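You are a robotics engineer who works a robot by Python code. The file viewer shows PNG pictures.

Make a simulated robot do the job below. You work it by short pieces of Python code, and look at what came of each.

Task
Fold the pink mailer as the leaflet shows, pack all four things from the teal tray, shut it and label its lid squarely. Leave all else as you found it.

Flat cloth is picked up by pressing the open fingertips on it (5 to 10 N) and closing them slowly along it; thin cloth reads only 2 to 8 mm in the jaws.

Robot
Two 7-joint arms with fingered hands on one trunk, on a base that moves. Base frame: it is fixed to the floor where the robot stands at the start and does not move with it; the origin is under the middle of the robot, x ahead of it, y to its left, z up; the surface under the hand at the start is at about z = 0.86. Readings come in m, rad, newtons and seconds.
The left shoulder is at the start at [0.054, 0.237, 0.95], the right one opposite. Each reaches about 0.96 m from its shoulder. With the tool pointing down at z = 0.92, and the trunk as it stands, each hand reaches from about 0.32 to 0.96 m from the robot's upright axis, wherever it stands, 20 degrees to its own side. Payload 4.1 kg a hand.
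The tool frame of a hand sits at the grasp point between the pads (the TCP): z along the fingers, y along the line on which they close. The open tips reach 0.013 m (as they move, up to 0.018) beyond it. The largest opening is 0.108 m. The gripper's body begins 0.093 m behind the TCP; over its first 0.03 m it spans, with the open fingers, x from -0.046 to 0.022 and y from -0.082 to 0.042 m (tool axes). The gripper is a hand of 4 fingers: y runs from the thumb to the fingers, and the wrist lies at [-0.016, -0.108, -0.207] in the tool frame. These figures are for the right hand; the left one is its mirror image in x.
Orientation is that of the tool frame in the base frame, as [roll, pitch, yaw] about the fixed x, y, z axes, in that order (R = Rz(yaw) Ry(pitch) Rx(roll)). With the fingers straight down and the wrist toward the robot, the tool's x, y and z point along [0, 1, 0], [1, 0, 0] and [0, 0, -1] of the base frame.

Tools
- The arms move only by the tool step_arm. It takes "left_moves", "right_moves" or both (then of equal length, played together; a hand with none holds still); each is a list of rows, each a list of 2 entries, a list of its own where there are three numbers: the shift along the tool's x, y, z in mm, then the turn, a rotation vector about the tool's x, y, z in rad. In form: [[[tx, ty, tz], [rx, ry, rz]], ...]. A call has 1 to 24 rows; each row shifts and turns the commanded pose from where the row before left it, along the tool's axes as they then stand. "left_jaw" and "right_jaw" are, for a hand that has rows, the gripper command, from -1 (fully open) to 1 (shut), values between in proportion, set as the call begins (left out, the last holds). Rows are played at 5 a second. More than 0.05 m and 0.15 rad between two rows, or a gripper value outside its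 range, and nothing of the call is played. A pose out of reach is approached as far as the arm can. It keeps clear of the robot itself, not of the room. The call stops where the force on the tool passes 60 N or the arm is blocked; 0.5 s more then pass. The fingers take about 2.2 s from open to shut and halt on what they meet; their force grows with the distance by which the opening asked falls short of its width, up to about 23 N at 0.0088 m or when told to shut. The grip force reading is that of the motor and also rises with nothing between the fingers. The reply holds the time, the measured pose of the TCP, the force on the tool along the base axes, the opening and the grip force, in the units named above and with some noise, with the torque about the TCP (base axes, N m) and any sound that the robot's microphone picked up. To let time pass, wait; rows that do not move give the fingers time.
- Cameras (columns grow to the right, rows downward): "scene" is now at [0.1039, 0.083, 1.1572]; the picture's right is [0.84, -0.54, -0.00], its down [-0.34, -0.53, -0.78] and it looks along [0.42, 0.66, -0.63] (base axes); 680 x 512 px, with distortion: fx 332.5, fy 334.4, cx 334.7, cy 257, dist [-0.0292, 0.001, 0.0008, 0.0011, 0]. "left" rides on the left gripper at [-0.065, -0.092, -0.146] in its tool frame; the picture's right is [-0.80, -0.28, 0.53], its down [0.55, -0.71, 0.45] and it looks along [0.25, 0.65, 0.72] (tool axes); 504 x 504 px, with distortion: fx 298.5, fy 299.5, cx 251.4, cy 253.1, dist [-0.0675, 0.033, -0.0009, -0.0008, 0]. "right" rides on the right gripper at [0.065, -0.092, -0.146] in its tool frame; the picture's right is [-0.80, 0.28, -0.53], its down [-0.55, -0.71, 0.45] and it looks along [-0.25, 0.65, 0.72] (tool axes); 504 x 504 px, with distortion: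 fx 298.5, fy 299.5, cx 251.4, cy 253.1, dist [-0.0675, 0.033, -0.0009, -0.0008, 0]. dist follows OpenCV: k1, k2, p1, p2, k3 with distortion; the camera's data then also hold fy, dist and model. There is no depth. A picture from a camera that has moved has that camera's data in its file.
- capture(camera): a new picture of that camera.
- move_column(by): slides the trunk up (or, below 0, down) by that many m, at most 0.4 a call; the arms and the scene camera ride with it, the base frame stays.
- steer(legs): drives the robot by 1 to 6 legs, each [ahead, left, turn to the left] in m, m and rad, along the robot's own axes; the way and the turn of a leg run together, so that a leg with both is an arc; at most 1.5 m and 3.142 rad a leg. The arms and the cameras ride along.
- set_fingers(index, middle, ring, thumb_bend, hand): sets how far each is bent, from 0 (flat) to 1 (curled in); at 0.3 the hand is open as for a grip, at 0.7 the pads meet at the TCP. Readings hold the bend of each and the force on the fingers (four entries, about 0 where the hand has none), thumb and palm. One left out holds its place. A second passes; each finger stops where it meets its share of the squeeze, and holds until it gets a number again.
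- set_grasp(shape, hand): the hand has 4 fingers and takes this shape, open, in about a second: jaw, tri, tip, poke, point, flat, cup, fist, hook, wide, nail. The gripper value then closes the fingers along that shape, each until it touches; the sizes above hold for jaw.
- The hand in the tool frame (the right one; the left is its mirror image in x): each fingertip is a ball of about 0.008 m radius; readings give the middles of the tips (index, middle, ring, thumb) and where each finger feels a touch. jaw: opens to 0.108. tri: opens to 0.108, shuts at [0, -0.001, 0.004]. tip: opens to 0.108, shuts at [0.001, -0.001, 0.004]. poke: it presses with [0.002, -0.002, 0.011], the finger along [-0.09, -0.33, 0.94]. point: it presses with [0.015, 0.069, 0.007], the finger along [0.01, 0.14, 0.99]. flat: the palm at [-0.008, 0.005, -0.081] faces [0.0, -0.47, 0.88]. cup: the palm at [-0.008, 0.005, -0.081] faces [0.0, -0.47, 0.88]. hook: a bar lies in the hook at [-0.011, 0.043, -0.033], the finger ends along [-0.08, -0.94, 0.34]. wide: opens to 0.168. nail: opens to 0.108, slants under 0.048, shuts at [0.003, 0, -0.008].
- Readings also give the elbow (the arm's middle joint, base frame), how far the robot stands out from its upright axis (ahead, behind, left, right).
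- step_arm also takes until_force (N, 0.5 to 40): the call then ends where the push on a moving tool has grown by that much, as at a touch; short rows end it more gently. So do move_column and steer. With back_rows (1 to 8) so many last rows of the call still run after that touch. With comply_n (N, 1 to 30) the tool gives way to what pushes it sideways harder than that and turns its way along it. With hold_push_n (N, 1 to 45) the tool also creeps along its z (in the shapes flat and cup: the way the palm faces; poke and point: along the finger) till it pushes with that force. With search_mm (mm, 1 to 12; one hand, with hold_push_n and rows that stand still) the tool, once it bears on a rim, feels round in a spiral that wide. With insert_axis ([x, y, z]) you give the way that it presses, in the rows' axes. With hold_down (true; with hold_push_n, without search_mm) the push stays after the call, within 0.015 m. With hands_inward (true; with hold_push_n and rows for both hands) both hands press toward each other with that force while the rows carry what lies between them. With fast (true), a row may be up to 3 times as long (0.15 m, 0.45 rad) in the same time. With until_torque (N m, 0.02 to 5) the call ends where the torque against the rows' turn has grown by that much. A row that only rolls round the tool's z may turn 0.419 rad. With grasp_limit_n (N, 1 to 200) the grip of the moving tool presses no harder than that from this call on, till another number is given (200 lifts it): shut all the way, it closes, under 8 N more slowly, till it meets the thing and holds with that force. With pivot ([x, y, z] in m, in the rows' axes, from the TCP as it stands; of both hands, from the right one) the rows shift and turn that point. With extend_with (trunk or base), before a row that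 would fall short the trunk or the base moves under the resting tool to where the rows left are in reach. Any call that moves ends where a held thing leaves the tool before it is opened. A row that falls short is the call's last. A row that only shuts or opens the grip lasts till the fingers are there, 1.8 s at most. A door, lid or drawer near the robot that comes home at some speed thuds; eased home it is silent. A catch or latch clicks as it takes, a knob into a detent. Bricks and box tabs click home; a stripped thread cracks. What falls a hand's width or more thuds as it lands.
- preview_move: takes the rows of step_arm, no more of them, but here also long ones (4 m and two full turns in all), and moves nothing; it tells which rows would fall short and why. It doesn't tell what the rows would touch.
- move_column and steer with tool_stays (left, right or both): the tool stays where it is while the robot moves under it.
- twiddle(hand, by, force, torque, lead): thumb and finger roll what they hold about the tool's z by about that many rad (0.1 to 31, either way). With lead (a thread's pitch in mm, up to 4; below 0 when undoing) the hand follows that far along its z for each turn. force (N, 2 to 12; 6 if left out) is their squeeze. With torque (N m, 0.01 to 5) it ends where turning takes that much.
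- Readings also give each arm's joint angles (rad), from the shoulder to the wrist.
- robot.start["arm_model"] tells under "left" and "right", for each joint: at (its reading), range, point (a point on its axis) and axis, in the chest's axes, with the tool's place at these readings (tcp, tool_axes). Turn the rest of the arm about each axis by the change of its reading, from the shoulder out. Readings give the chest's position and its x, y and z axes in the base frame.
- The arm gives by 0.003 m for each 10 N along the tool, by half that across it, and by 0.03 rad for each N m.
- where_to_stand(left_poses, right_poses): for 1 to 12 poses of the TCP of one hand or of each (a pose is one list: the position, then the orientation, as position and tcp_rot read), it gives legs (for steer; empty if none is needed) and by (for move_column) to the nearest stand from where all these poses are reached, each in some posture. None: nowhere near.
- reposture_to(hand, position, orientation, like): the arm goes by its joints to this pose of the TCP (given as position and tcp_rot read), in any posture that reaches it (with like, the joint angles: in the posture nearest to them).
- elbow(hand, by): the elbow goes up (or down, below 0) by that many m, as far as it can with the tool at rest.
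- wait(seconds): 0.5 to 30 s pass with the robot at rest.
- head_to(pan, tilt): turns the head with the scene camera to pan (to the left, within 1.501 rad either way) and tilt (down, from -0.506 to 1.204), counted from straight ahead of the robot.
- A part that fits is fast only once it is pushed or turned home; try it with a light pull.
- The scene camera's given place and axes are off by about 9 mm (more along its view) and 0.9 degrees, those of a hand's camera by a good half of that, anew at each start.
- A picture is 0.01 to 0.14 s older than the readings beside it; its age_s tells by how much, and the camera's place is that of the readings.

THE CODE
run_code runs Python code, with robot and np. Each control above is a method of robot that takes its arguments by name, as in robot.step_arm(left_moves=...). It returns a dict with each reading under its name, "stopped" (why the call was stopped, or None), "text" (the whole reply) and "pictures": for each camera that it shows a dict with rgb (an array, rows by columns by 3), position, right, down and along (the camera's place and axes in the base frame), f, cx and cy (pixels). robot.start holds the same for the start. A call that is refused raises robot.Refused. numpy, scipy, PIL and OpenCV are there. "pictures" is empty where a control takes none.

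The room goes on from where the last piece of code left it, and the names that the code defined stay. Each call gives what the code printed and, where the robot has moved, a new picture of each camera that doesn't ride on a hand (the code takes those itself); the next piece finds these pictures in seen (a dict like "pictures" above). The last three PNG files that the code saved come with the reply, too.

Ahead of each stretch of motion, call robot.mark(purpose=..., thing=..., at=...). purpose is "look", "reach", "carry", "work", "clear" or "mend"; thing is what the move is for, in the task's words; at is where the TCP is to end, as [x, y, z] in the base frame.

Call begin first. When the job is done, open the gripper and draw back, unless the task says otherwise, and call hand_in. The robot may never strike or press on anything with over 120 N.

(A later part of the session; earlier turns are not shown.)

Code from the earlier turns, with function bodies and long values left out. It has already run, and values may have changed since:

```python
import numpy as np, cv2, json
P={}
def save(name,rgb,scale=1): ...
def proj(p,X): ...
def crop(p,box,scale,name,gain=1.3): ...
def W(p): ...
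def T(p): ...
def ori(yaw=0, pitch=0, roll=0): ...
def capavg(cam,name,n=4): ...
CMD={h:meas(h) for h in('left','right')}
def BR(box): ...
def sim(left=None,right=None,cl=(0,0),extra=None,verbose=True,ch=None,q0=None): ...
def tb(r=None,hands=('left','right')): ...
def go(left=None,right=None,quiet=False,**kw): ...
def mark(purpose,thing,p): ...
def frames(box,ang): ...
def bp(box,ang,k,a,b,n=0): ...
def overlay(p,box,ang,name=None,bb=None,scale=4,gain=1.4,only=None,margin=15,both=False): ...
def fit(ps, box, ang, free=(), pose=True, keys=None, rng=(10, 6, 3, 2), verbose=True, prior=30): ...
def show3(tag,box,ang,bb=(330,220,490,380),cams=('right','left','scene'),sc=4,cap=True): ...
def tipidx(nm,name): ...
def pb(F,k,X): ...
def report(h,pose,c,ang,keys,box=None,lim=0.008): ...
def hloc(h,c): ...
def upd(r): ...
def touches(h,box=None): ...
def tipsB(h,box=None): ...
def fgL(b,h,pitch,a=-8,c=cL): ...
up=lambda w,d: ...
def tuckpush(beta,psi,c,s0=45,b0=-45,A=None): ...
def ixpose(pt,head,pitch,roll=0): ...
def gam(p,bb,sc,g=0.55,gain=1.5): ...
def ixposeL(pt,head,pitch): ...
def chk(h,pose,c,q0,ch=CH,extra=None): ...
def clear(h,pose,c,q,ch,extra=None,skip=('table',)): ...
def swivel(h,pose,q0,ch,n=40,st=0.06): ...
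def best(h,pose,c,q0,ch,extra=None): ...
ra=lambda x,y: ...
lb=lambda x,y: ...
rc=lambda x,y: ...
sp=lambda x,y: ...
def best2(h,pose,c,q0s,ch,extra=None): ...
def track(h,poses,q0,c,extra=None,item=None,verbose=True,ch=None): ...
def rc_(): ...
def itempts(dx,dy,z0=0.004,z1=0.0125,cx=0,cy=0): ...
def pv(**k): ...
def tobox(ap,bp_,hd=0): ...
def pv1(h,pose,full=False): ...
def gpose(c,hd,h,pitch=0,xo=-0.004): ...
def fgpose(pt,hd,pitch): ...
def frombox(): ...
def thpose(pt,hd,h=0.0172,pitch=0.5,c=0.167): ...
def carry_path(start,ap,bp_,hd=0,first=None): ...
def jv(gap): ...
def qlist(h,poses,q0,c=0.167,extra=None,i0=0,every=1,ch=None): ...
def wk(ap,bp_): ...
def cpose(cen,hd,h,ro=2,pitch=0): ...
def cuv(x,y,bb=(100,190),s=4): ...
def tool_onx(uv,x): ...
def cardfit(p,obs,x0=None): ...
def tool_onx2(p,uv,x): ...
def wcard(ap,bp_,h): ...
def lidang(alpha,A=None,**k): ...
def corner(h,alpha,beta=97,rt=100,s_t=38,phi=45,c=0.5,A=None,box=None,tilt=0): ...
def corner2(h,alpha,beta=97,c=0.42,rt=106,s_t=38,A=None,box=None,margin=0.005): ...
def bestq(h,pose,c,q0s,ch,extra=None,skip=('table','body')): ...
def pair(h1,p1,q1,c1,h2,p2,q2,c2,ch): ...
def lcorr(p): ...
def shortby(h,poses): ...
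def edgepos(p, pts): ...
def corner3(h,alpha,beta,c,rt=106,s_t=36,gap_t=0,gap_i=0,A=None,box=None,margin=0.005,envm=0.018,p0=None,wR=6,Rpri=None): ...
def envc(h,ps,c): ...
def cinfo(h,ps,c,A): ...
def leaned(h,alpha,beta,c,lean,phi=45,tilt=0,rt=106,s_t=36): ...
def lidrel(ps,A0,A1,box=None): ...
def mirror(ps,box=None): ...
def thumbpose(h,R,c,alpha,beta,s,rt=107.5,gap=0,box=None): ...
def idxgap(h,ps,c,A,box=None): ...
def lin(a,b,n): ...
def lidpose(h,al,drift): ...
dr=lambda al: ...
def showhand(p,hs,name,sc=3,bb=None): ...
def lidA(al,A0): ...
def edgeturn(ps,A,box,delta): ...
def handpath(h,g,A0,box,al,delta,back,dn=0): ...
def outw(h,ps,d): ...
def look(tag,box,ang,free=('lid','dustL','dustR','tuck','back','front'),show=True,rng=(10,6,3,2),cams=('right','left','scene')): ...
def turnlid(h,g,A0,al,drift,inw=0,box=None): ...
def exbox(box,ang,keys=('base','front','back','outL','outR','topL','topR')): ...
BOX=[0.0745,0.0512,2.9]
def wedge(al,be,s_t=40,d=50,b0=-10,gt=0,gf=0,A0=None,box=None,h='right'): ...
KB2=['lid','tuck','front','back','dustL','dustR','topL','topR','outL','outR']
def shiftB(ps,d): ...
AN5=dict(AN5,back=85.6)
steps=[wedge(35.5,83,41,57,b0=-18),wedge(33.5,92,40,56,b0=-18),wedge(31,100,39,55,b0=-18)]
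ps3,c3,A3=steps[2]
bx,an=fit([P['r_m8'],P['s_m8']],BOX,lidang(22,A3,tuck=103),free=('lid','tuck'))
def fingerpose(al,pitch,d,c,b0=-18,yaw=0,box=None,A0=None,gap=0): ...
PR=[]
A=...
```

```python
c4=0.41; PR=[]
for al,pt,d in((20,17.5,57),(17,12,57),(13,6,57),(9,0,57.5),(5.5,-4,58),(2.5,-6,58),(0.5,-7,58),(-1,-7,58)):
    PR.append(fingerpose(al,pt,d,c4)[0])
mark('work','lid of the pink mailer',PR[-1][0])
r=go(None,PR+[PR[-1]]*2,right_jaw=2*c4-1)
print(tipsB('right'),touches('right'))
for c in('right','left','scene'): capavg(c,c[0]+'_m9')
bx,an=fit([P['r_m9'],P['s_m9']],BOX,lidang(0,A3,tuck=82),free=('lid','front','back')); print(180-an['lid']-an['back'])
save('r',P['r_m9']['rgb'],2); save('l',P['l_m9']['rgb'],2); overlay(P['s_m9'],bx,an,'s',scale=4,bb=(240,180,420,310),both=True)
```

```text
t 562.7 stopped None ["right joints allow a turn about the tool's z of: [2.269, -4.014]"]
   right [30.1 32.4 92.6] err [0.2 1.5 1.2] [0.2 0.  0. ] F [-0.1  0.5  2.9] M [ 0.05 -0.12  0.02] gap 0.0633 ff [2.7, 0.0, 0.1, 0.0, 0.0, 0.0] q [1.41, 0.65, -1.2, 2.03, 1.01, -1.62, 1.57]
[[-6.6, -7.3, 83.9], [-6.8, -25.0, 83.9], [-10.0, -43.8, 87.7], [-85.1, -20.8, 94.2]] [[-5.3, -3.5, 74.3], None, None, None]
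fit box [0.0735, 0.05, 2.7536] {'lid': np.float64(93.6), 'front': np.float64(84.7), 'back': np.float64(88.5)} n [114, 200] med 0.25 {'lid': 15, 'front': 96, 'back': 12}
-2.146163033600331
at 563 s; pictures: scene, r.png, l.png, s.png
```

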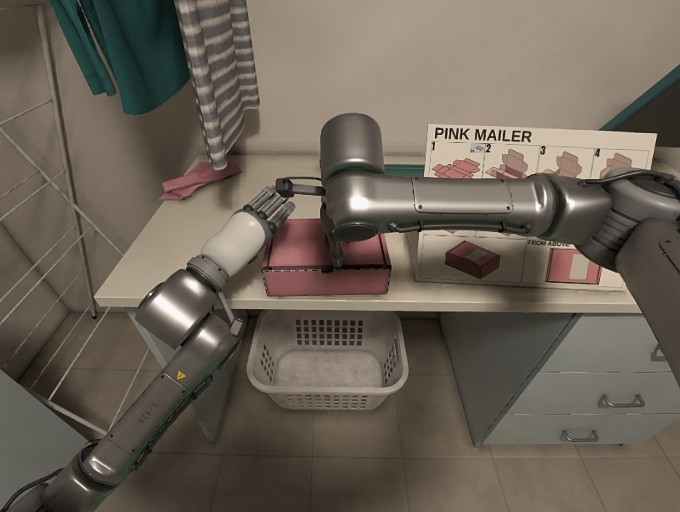

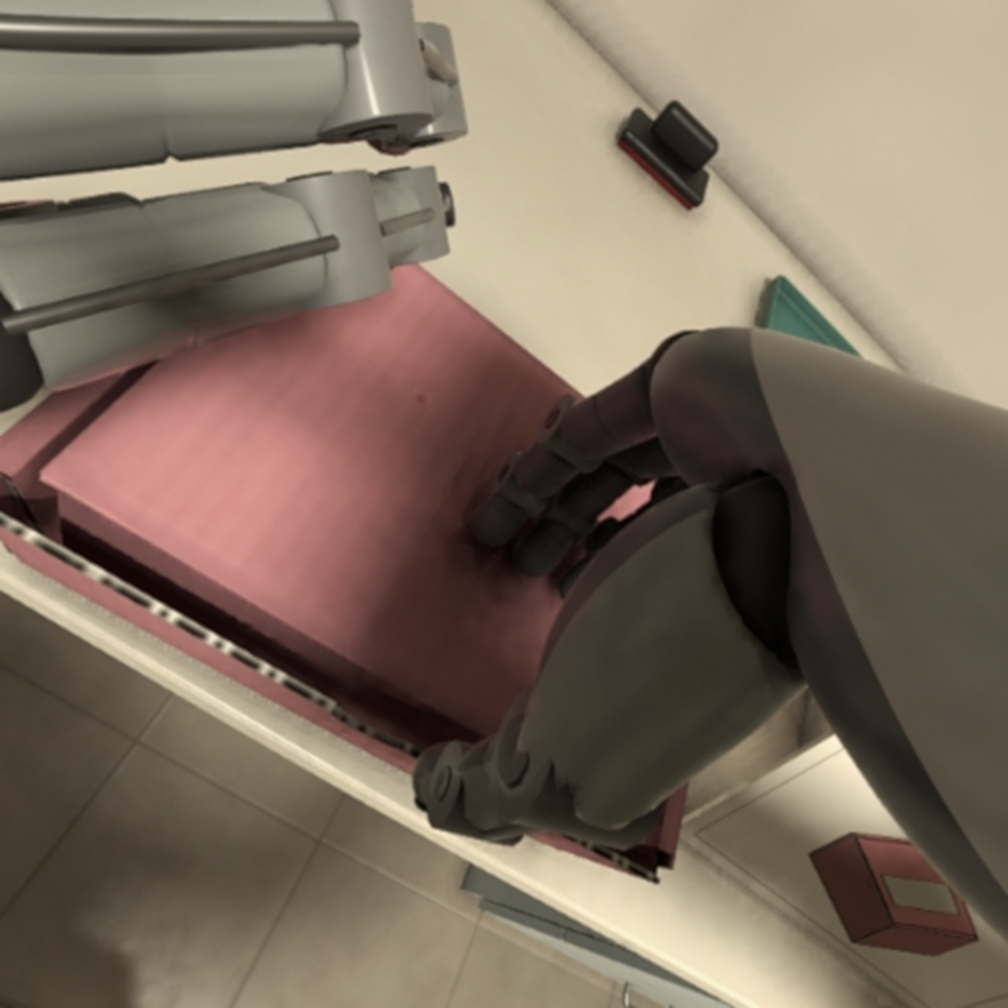

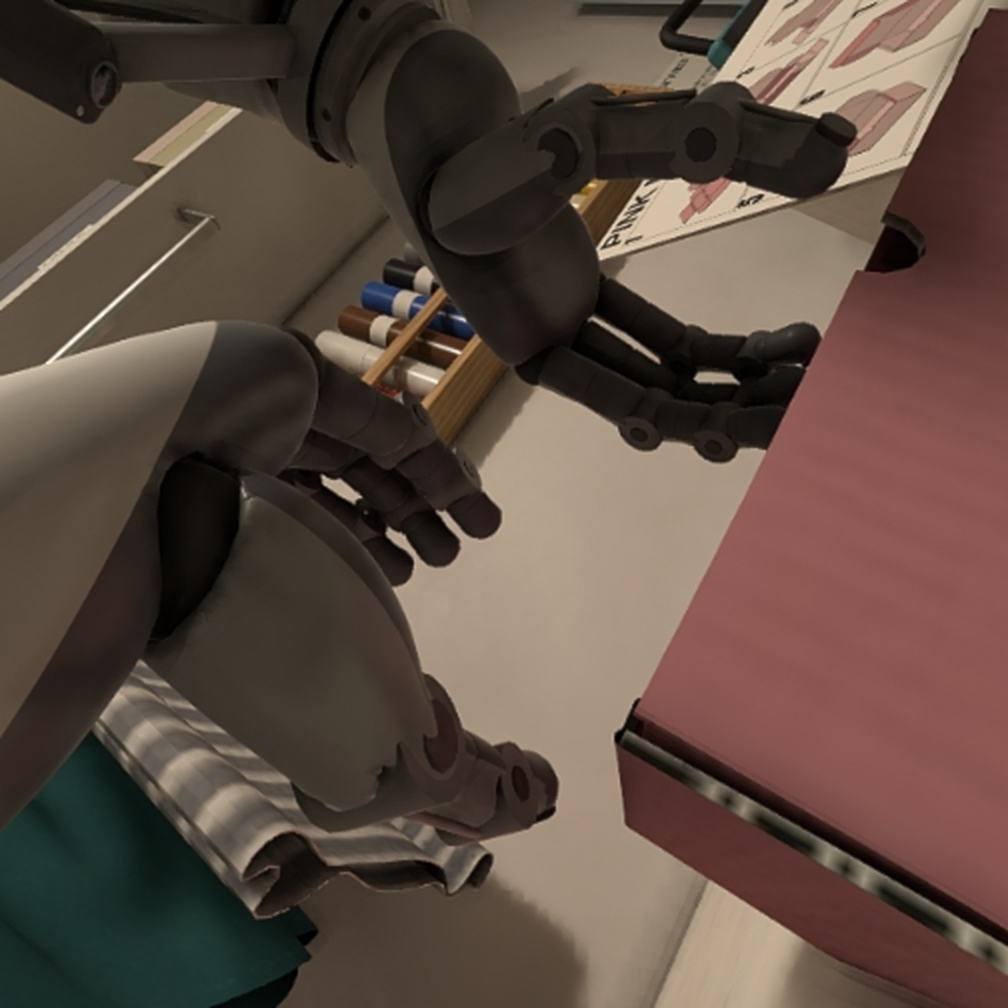

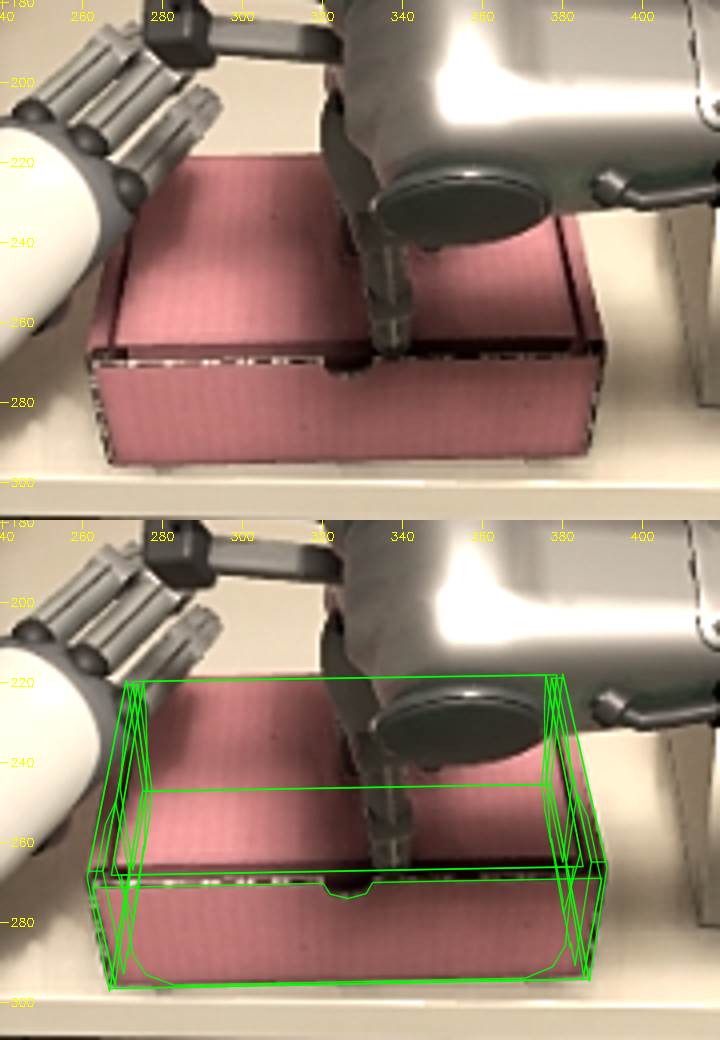

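```python
r=go(None,[up(CMD['right'],-0.0015*k) for k in (1,2,3,4)],until_force=5)
print(tipsB('right'),touches('right'))
r=robot.wait(seconds=2); tb(r,('right',))
mark('clear','lid of the pink mailer',up(CMD['right'],0.03)[0])
r=go(None,[up(CMD['right'],z/1000) for z in (2,5,9,14,20,26,30)])
print(tipsB('right'),touches('right'))
for c in('right','left','scene'): capavg(c,c[0]+'_m10')
bx,an=fit([P['r_m10'],P['s_m10']],BOX,lidang(4,A3,tuck=82),free=('lid','front','back')); print(180-an['lid']-an['back'])
save('r',P['r_m10']['rgb'],2); save('l',P['l_m10']['rgb'],2); overlay(P['s_m10'],bx,an,'s',scale=4,bb=(240,180,420,310),both=True)
```

```text
t 564.2 stopped stopped in row 4 (right hand): the force on the tool changed by as much as was asked; the commanded pose now lies on the row's line, as far along as the tool got ["right joints allow a turn about the tool's z of: [2.269, -4.014]", "stopped in row 4 (right hand): the force on the tool changed by as much as was asked; the commanded pose now lies on the row's line, as far along as the tool got"]
   right [30.2 32.4 90.2] err [0.3 1.5 4.8] [ 0.4 -0.4  0.1] F [0.2 0.2 0.6] M [ 0.01 -0.04 -0.04] gap 0.0628 ff [0.8, 0.1, 0.0, 0.0, 0.0, 0.0] q [1.4, 0.65, -1.21, 2.04, 1.0, -1.62, 1.57]
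[[-6.7, -6.9, 81.4], [-6.6, -25.0, 81.8], [-9.8, -43.7, 85.4], [-85.0, -20.9, 91.4]] [[-6.2, -2.9, 72.8], None, None, None]
t 566.2 stopped None []
   right [30.  32.2 90.5] err [-0.2 -0.2  0.3] [-0.1  0.4  0.1] F [-0.   0.4  3. ] M [ 0.01 -0.08  0.03] gap 0.0633 ff [2.4, 0.0, 0.0, 0.0, 0.0, 0.0] q [1.4, 0.65, -1.2, 2.03, 1.01, -1.62, 1.57]
t 568.0 stopped None ["right joints allow a turn about the tool's z of: [2.269, -3.84]"]
   right [ 31.4  32.2 118.8] err [ 1.2 -0.2 -1.4] [-0.1  0.5  0.1] F [-0.4  0.1 -0.6] M [0.02 0.   0.01] gap 0.0633 ff [0.1, 0.1, 0.0, 0.0, 0.1, 0.1] q [1.44, 0.66, -1.16, 2.02, 1.07, -1.65, 1.55]
[[-5.5, -9.0, 110.2], [-6.0, -26.5, 110.4], [-4.5, -43.0, 114.0], [-83.8, -21.2, 120.4]] []
fit box [0.0748, 0.0497, 2.5996] {'lid': np.float64(93.9), 'front': np.float64(84.9), 'back': np.float64(89.0)} n [122, 230] med 0.25 {'lid': 24, 'front': 93, 'back': 19}
-2.908338556932179
at 568 s; pictures: scene, r.png, l.png, s.png
```

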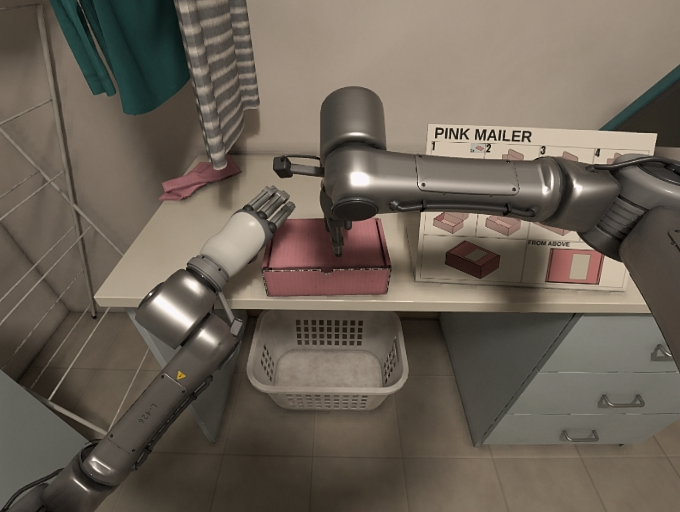

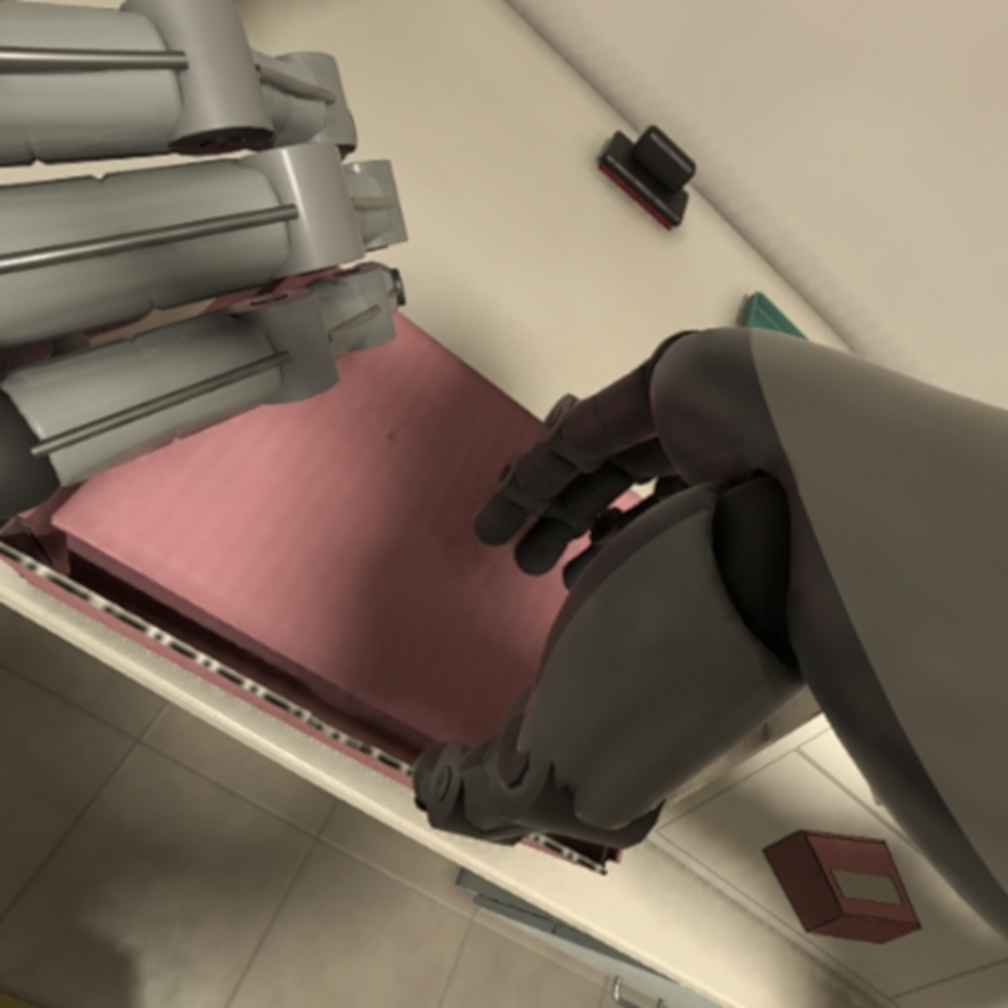

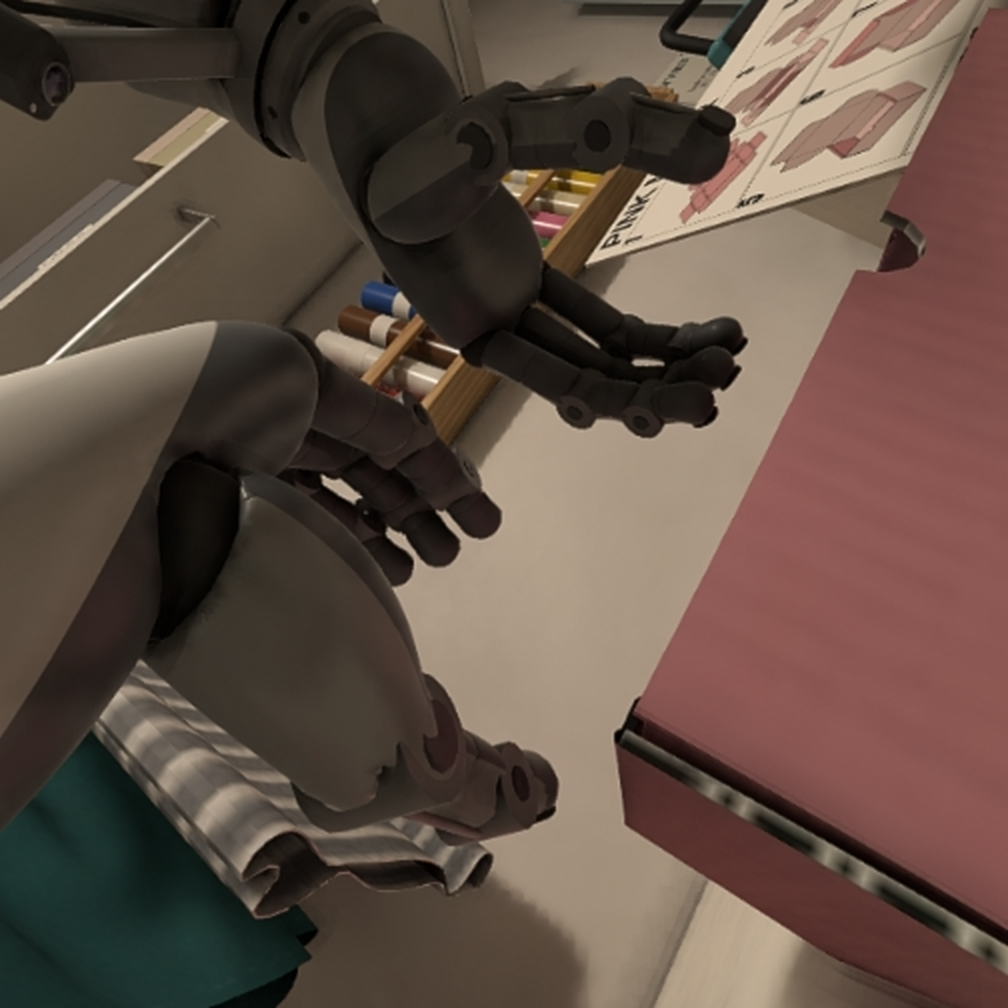

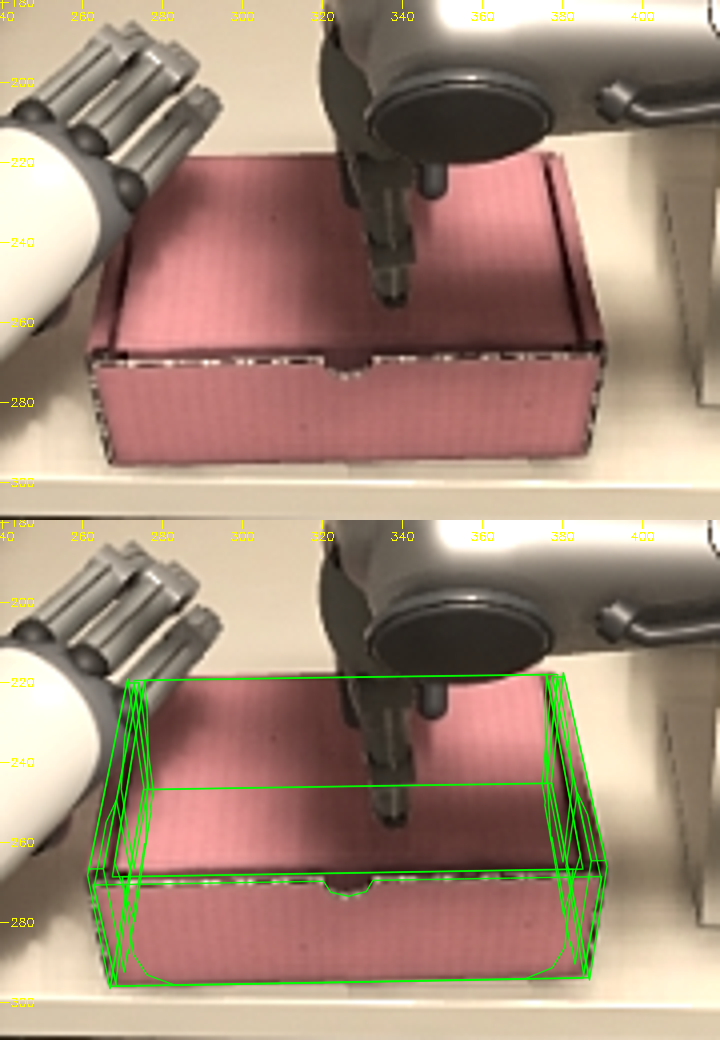

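```python
BOX=[0.0742,0.0500,2.65]; ANG=dict(an,tuck=83,dustL=89,dustR=89)
lab0=W(np.array([0.34,-0.515,0.078]))
out=[]
for k,p in P.items():
    try:
        d=(lab0-np.array(p['position'])); z=d@np.array(p['along'])
        u=proj(p,lab0[None])[0]; H_,W_=p['rgb'].shape[:2]
        if z>0.05 and 10<u[0]<W_-10 and 10<u[1]<H_-10 and np.linalg.norm(d)/z<1.7: out.append((round(float(np.linalg.norm(d)),2),k,np.round(u).astype(int).tolist(),np.round(T(np.array(p['position'])),2).tolist()))
    except Exception as e: pass
for o in sorted(out)[:60]: print(o)
```

```text
(0.34, 'r_b4', [424, 184], [0.52, -0.24, 0.15])
(0.34, 'r_b6', [434, 195], [0.53, -0.24, 0.16])
(0.34, 'r_b7', [433, 196], [0.53, -0.24, 0.16])
(0.35, 'r_b1', [418, 222], [0.53, -0.24, 0.19])
(0.35, 'r_b14', [435, 188], [0.52, -0.23, 0.16])
(0.35, 'r_b15', [447, 178], [0.51, -0.22, 0.15])
(0.35, 'r_b16', [426, 190], [0.51, -0.22, 0.17])
(0.35, 'r_b2', [431, 201], [0.54, -0.23, 0.16])
(0.35, 'r_b3', [436, 196], [0.54, -0.24, 0.15])
(0.35, 'r_b5', [419, 204], [0.53, -0.24, 0.17])
(0.35, 'r_b8', [416, 206], [0.53, -0.24, 0.18])
(0.35, 'r_b9', [416, 206], [0.53, -0.24, 0.18])
(0.36, 'r_b10', [435, 200], [0.53, -0.22, 0.16])
(0.36, 'r_b11', [433, 200], [0.53, -0.22, 0.16])
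(0.36, 'r_b12', [426, 203], [0.53, -0.22, 0.16])
(0.36, 'r_b13', [414, 194], [0.52, -0.22, 0.18])
(0.39, 'r_b17', [354, 227], [0.45, -0.2, 0.26])
(0.51, 'r_b0', [377, 320], [0.39, -0.09, 0.36])
(0.52, 'r0', [366, 320], [0.2, -0.1, 0.36])
(0.56, 'r_p0', [277, 465], [0.27, -0.18, 0.52])
(0.57, 'r1', [326, 333], [0.2, -0.1, 0.45])
(0.64, 'r_c2y', [404, 297], [-0.05, -0.09, 0.36])
(0.64, 'r_c2z', [404, 297], [-0.04, -0.09, 0.36])
(0.7, 's2', [319, 189], [-0.16, -0.08, 0.32])
(0.71, 's1', [565, 153], [-0.14, -0.03, 0.3])
(0.72, 's5', [332, 427], [-0.16, -0.08, 0.37])
(0.74, 's6', [426, 175], [-0.15, -0.06, 0.39])
(0.75, 'r_m8', [477, 369], [-0.1, 0.09, 0.21])
(0.79, 'l_m1', [390, 44], [0.04, 0.17, 0.32])
(0.79, 'l_m3', [430, 68], [-0.03, 0.17, 0.23])
(0.79, 'l_m4', [442, 80], [-0.05, 0.17, 0.19])
(0.8, 'l_m2', [394, 67], [-0.03, 0.16, 0.28])
(0.8, 'l_m5', [476, 91], [-0.08, 0.16, 0.08])
(0.82, 'l_m10', [460, 96], [-0.1, 0.17, 0.06])
(0.82, 'l_m6', [461, 96], [-0.1, 0.17, 0.06])
(0.82, 'l_m7', [460, 96], [-0.1, 0.17, 0.06])
(0.82, 'l_m8', [460, 96], [-0.1, 0.17, 0.06])
(0.82, 'l_m9', [460, 96], [-0.1, 0.17, 0.06])
(0.82, 'l_z1', [357, 38], [0.01, 0.17, 0.38])
(0.85, 'l_c2o', [453, 29], [-0.2, 0.13, 0.22])
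(0.85, 'l_c2y', [240, 34], [-0.15, 0.17, 0.16])
(0.85, 'l_z0', [293, 55], [-0.09, 0.16, 0.37])
(0.87, 'l_c2z', [111, 157], [-0.01, 0.28, 0.16])
(0.88, 'l_c2d', [262, 29], [-0.15, 0.2, 0.17])
(0.91, 'l_c2c', [319, 128], [-0.18, 0.23, 0.13])
(0.92, 'l_c2b', [351, 176], [-0.19, 0.24, 0.12])
(0.93, 'l12', [297, 11], [-0.06, 0.32, 0.18])
(0.93, 'l_c2m', [457, 106], [-0.18, 0.24, 0.2])
(0.99, 'l_p0', [278, 103], [-0.09, 0.36, 0.2])
(0.99, 'l_p4', [278, 103], [-0.09, 0.36, 0.2])
(0.99, 'r2', [366, 404], [0.01, 0.2, 0.68])
(0.99, 's_b1', [556, 307], [-0.11, 0.02, 0.78])
(1.0, 'l_c2a', [375, 220], [-0.24, 0.29, 0.09])
(1.0, 'l_w12', [446, 320], [-0.24, 0.3, 0.01])
(1.01, 's_b0', [550, 295], [-0.15, 0.02, 0.78])
(1.01, 's_k0', [549, 295], [-0.15, 0.02, 0.78])
(1.01, 's_p0', [599, 329], [-0.15, 0.04, 0.77])
(1.01, 's_p5', [602, 200], [-0.17, 0.04, 0.75])
(1.01, 's_t0', [550, 294], [-0.15, 0.02, 0.78])
(1.02, 's_m1', [551, 177], [-0.43, 0.02, 0.48])
at 568 s; pictures: none, as the robot has not moved
```

```python
def cropat(k,X,half,sc,name=None,gain=1.0):
    p=P[k]; u=proj(p,np.array(X)[None])[0]; H_,W_=p['rgb'].shape[:2]
    x0=int(np.clip(u[0]-half,0,W_-2*half)); y0=int(np.clip(u[1]-half,0,H_-2*half))
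    return crop(p,(x0,y0,x0+2*half,y0+2*half),sc,name,gain)
cropat('r_b17',lab0,100,5,'a'); cropat('r_b4',lab0,100,5,'b'); cropat('r_p0',lab0,70,7,'c')
```

```text
at 568 s; pictures: a.png, b.png, c.png
```

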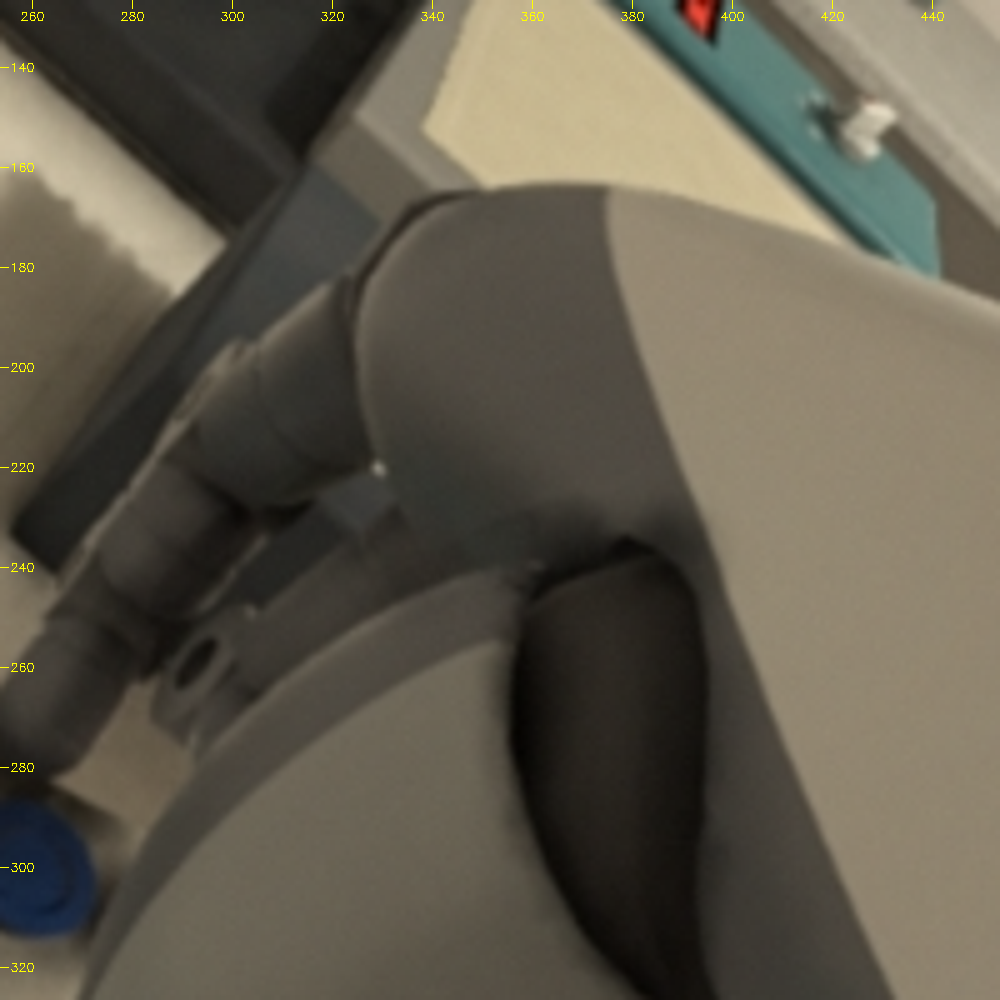

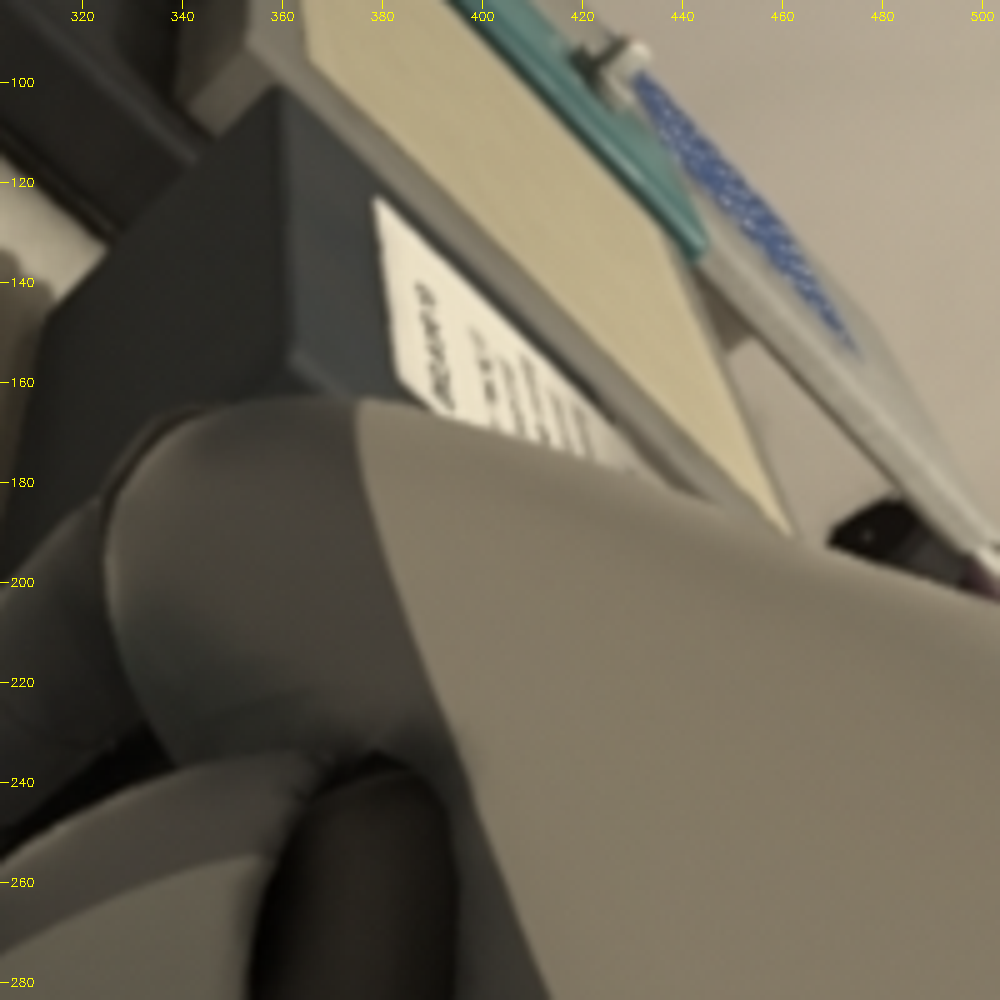

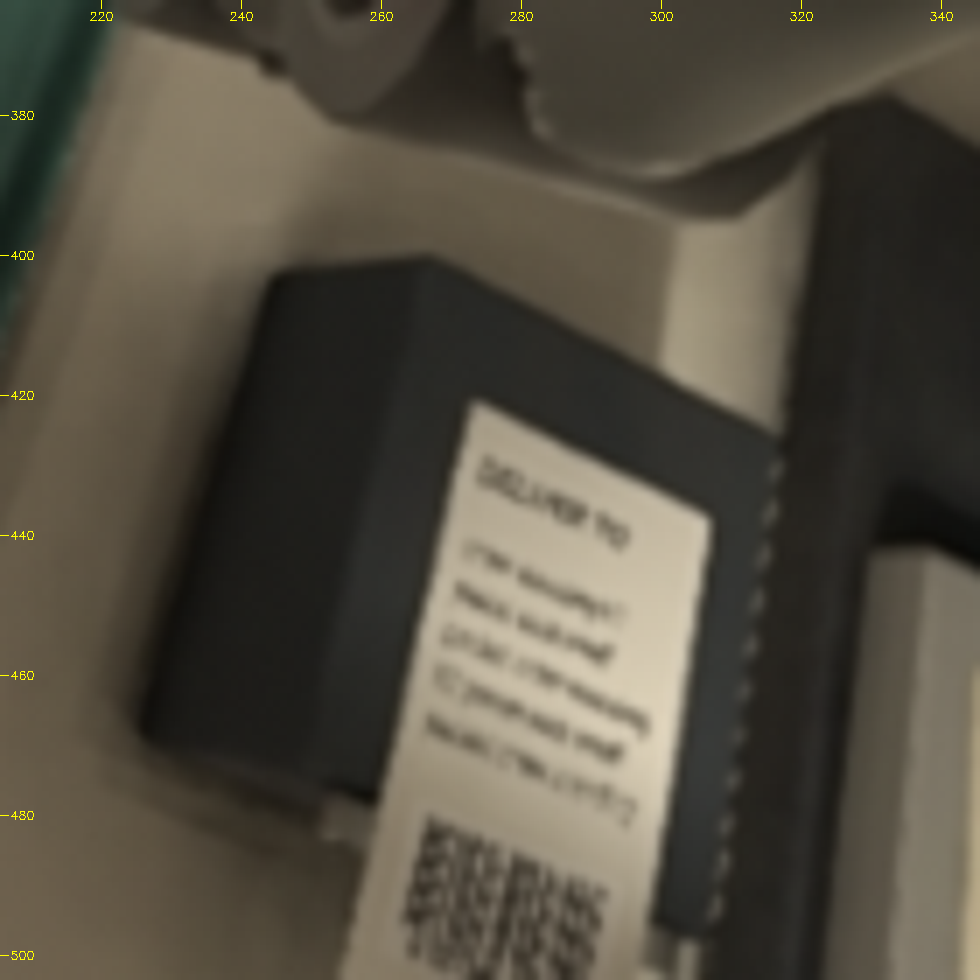

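```python
cropat('s_p0',lab0,45,11,'a',1.3); cropat('s_k0',lab0,45,11,'b',1.3); save('c',np.clip(P['s_p0']['rgb']*1.2,0,255).astype(np.uint8),2)
```

```text
at 568 s; pictures: a.png, b.png, c.png
```

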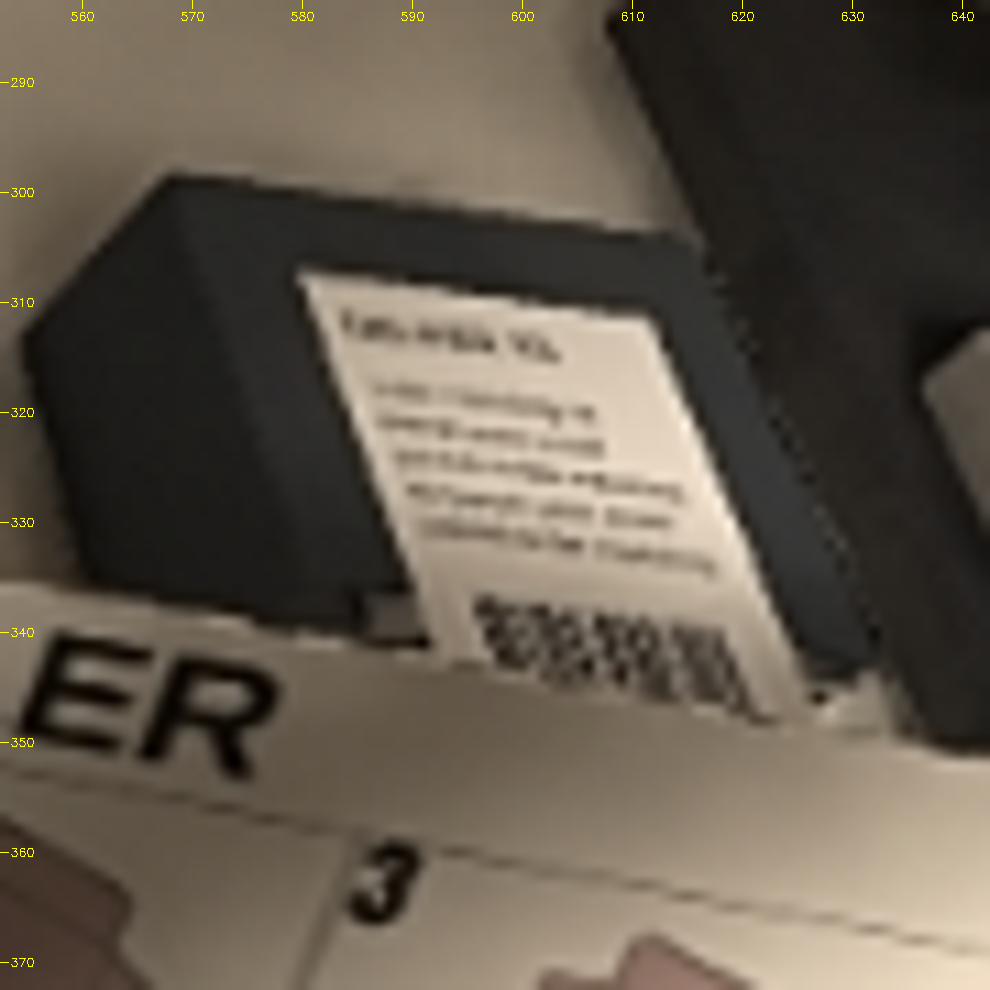

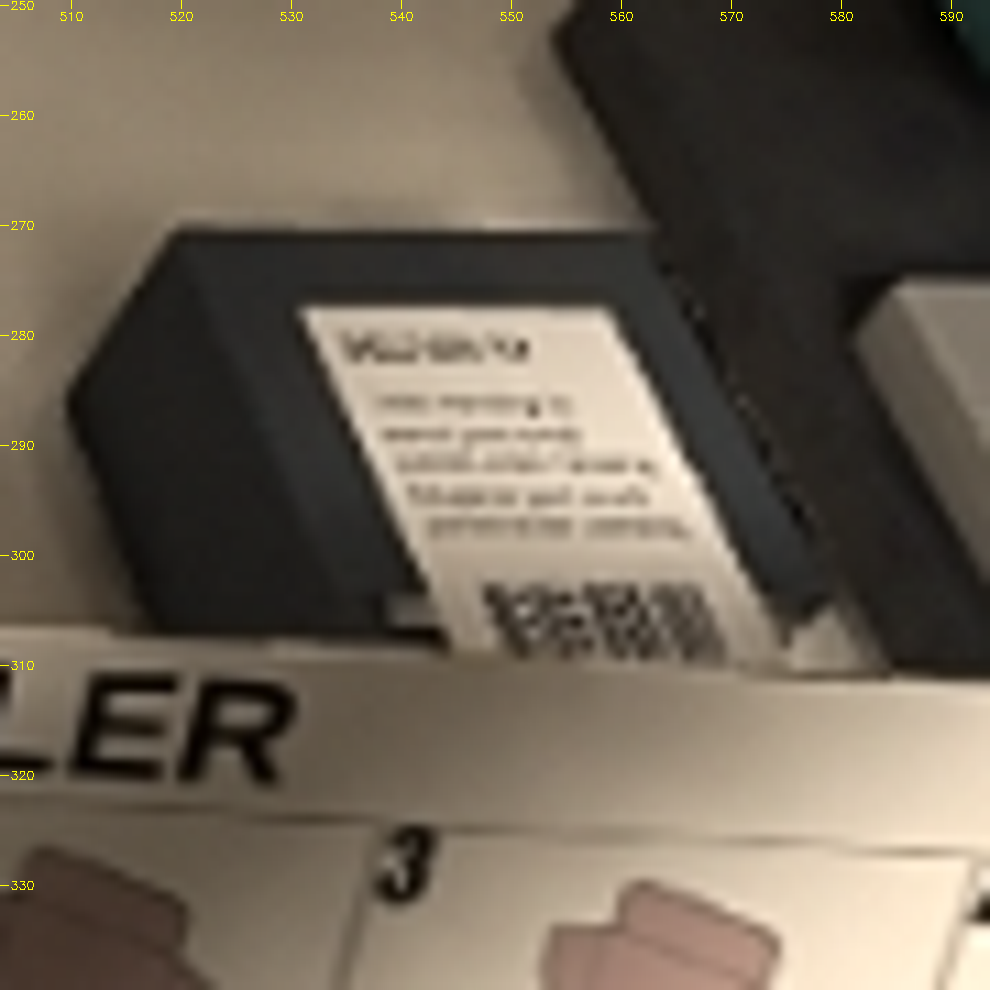

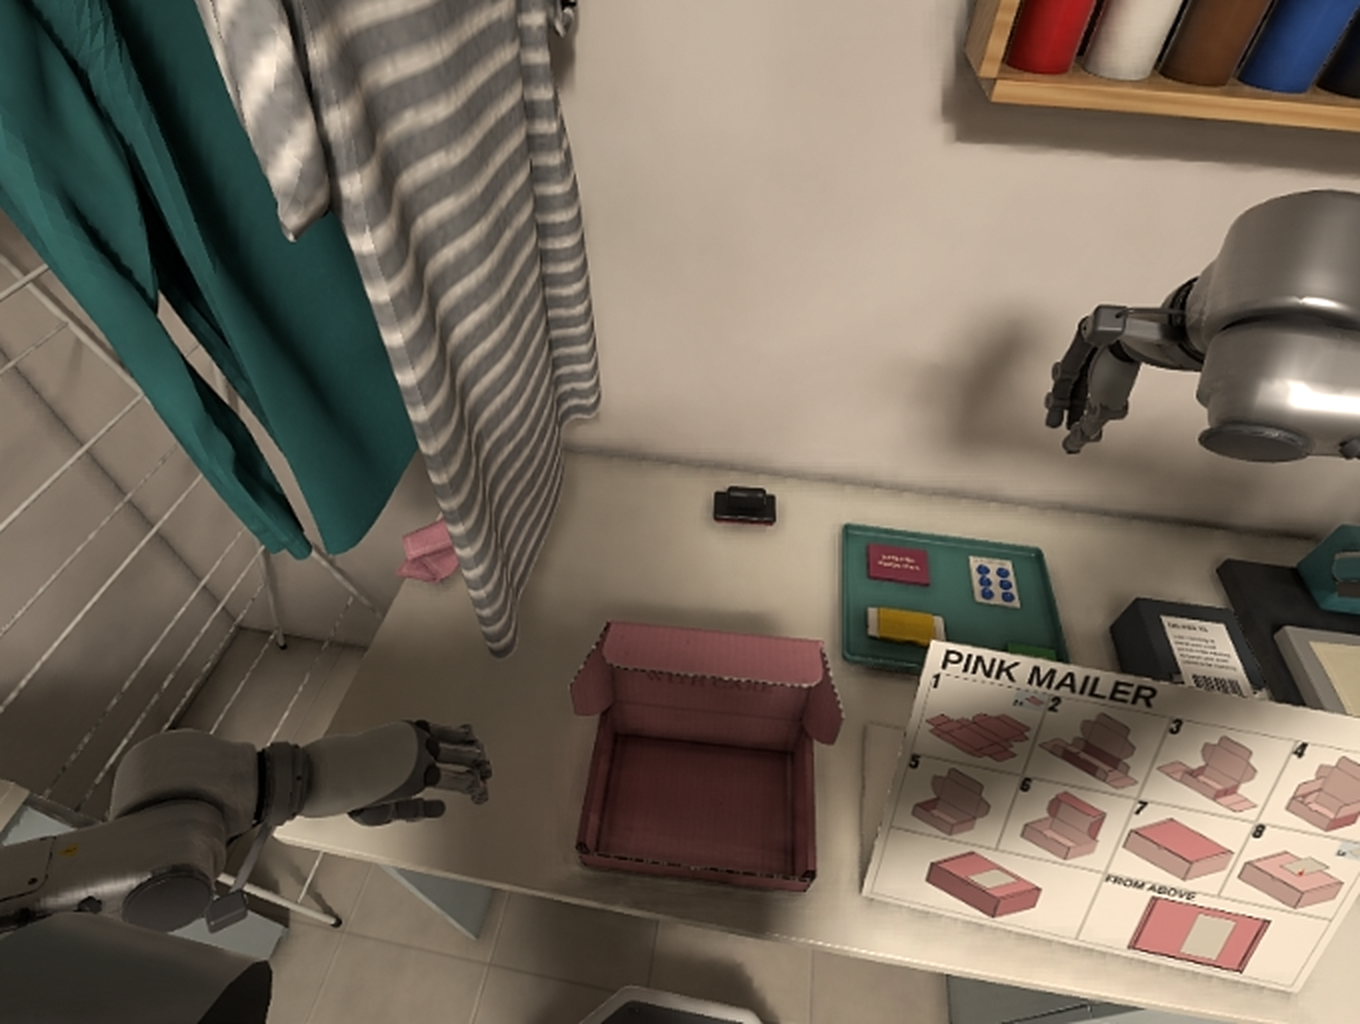

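```python
cropat('l_m1',lab0,44,11,'a',1.2); cropat('l_z1',lab0,40,12,'b',1.2); crop(P['s_m0'],(410,115,665,300),5,'c',1.3)
```

```text
at 568 s; pictures: a.png, b.png, c.png
```

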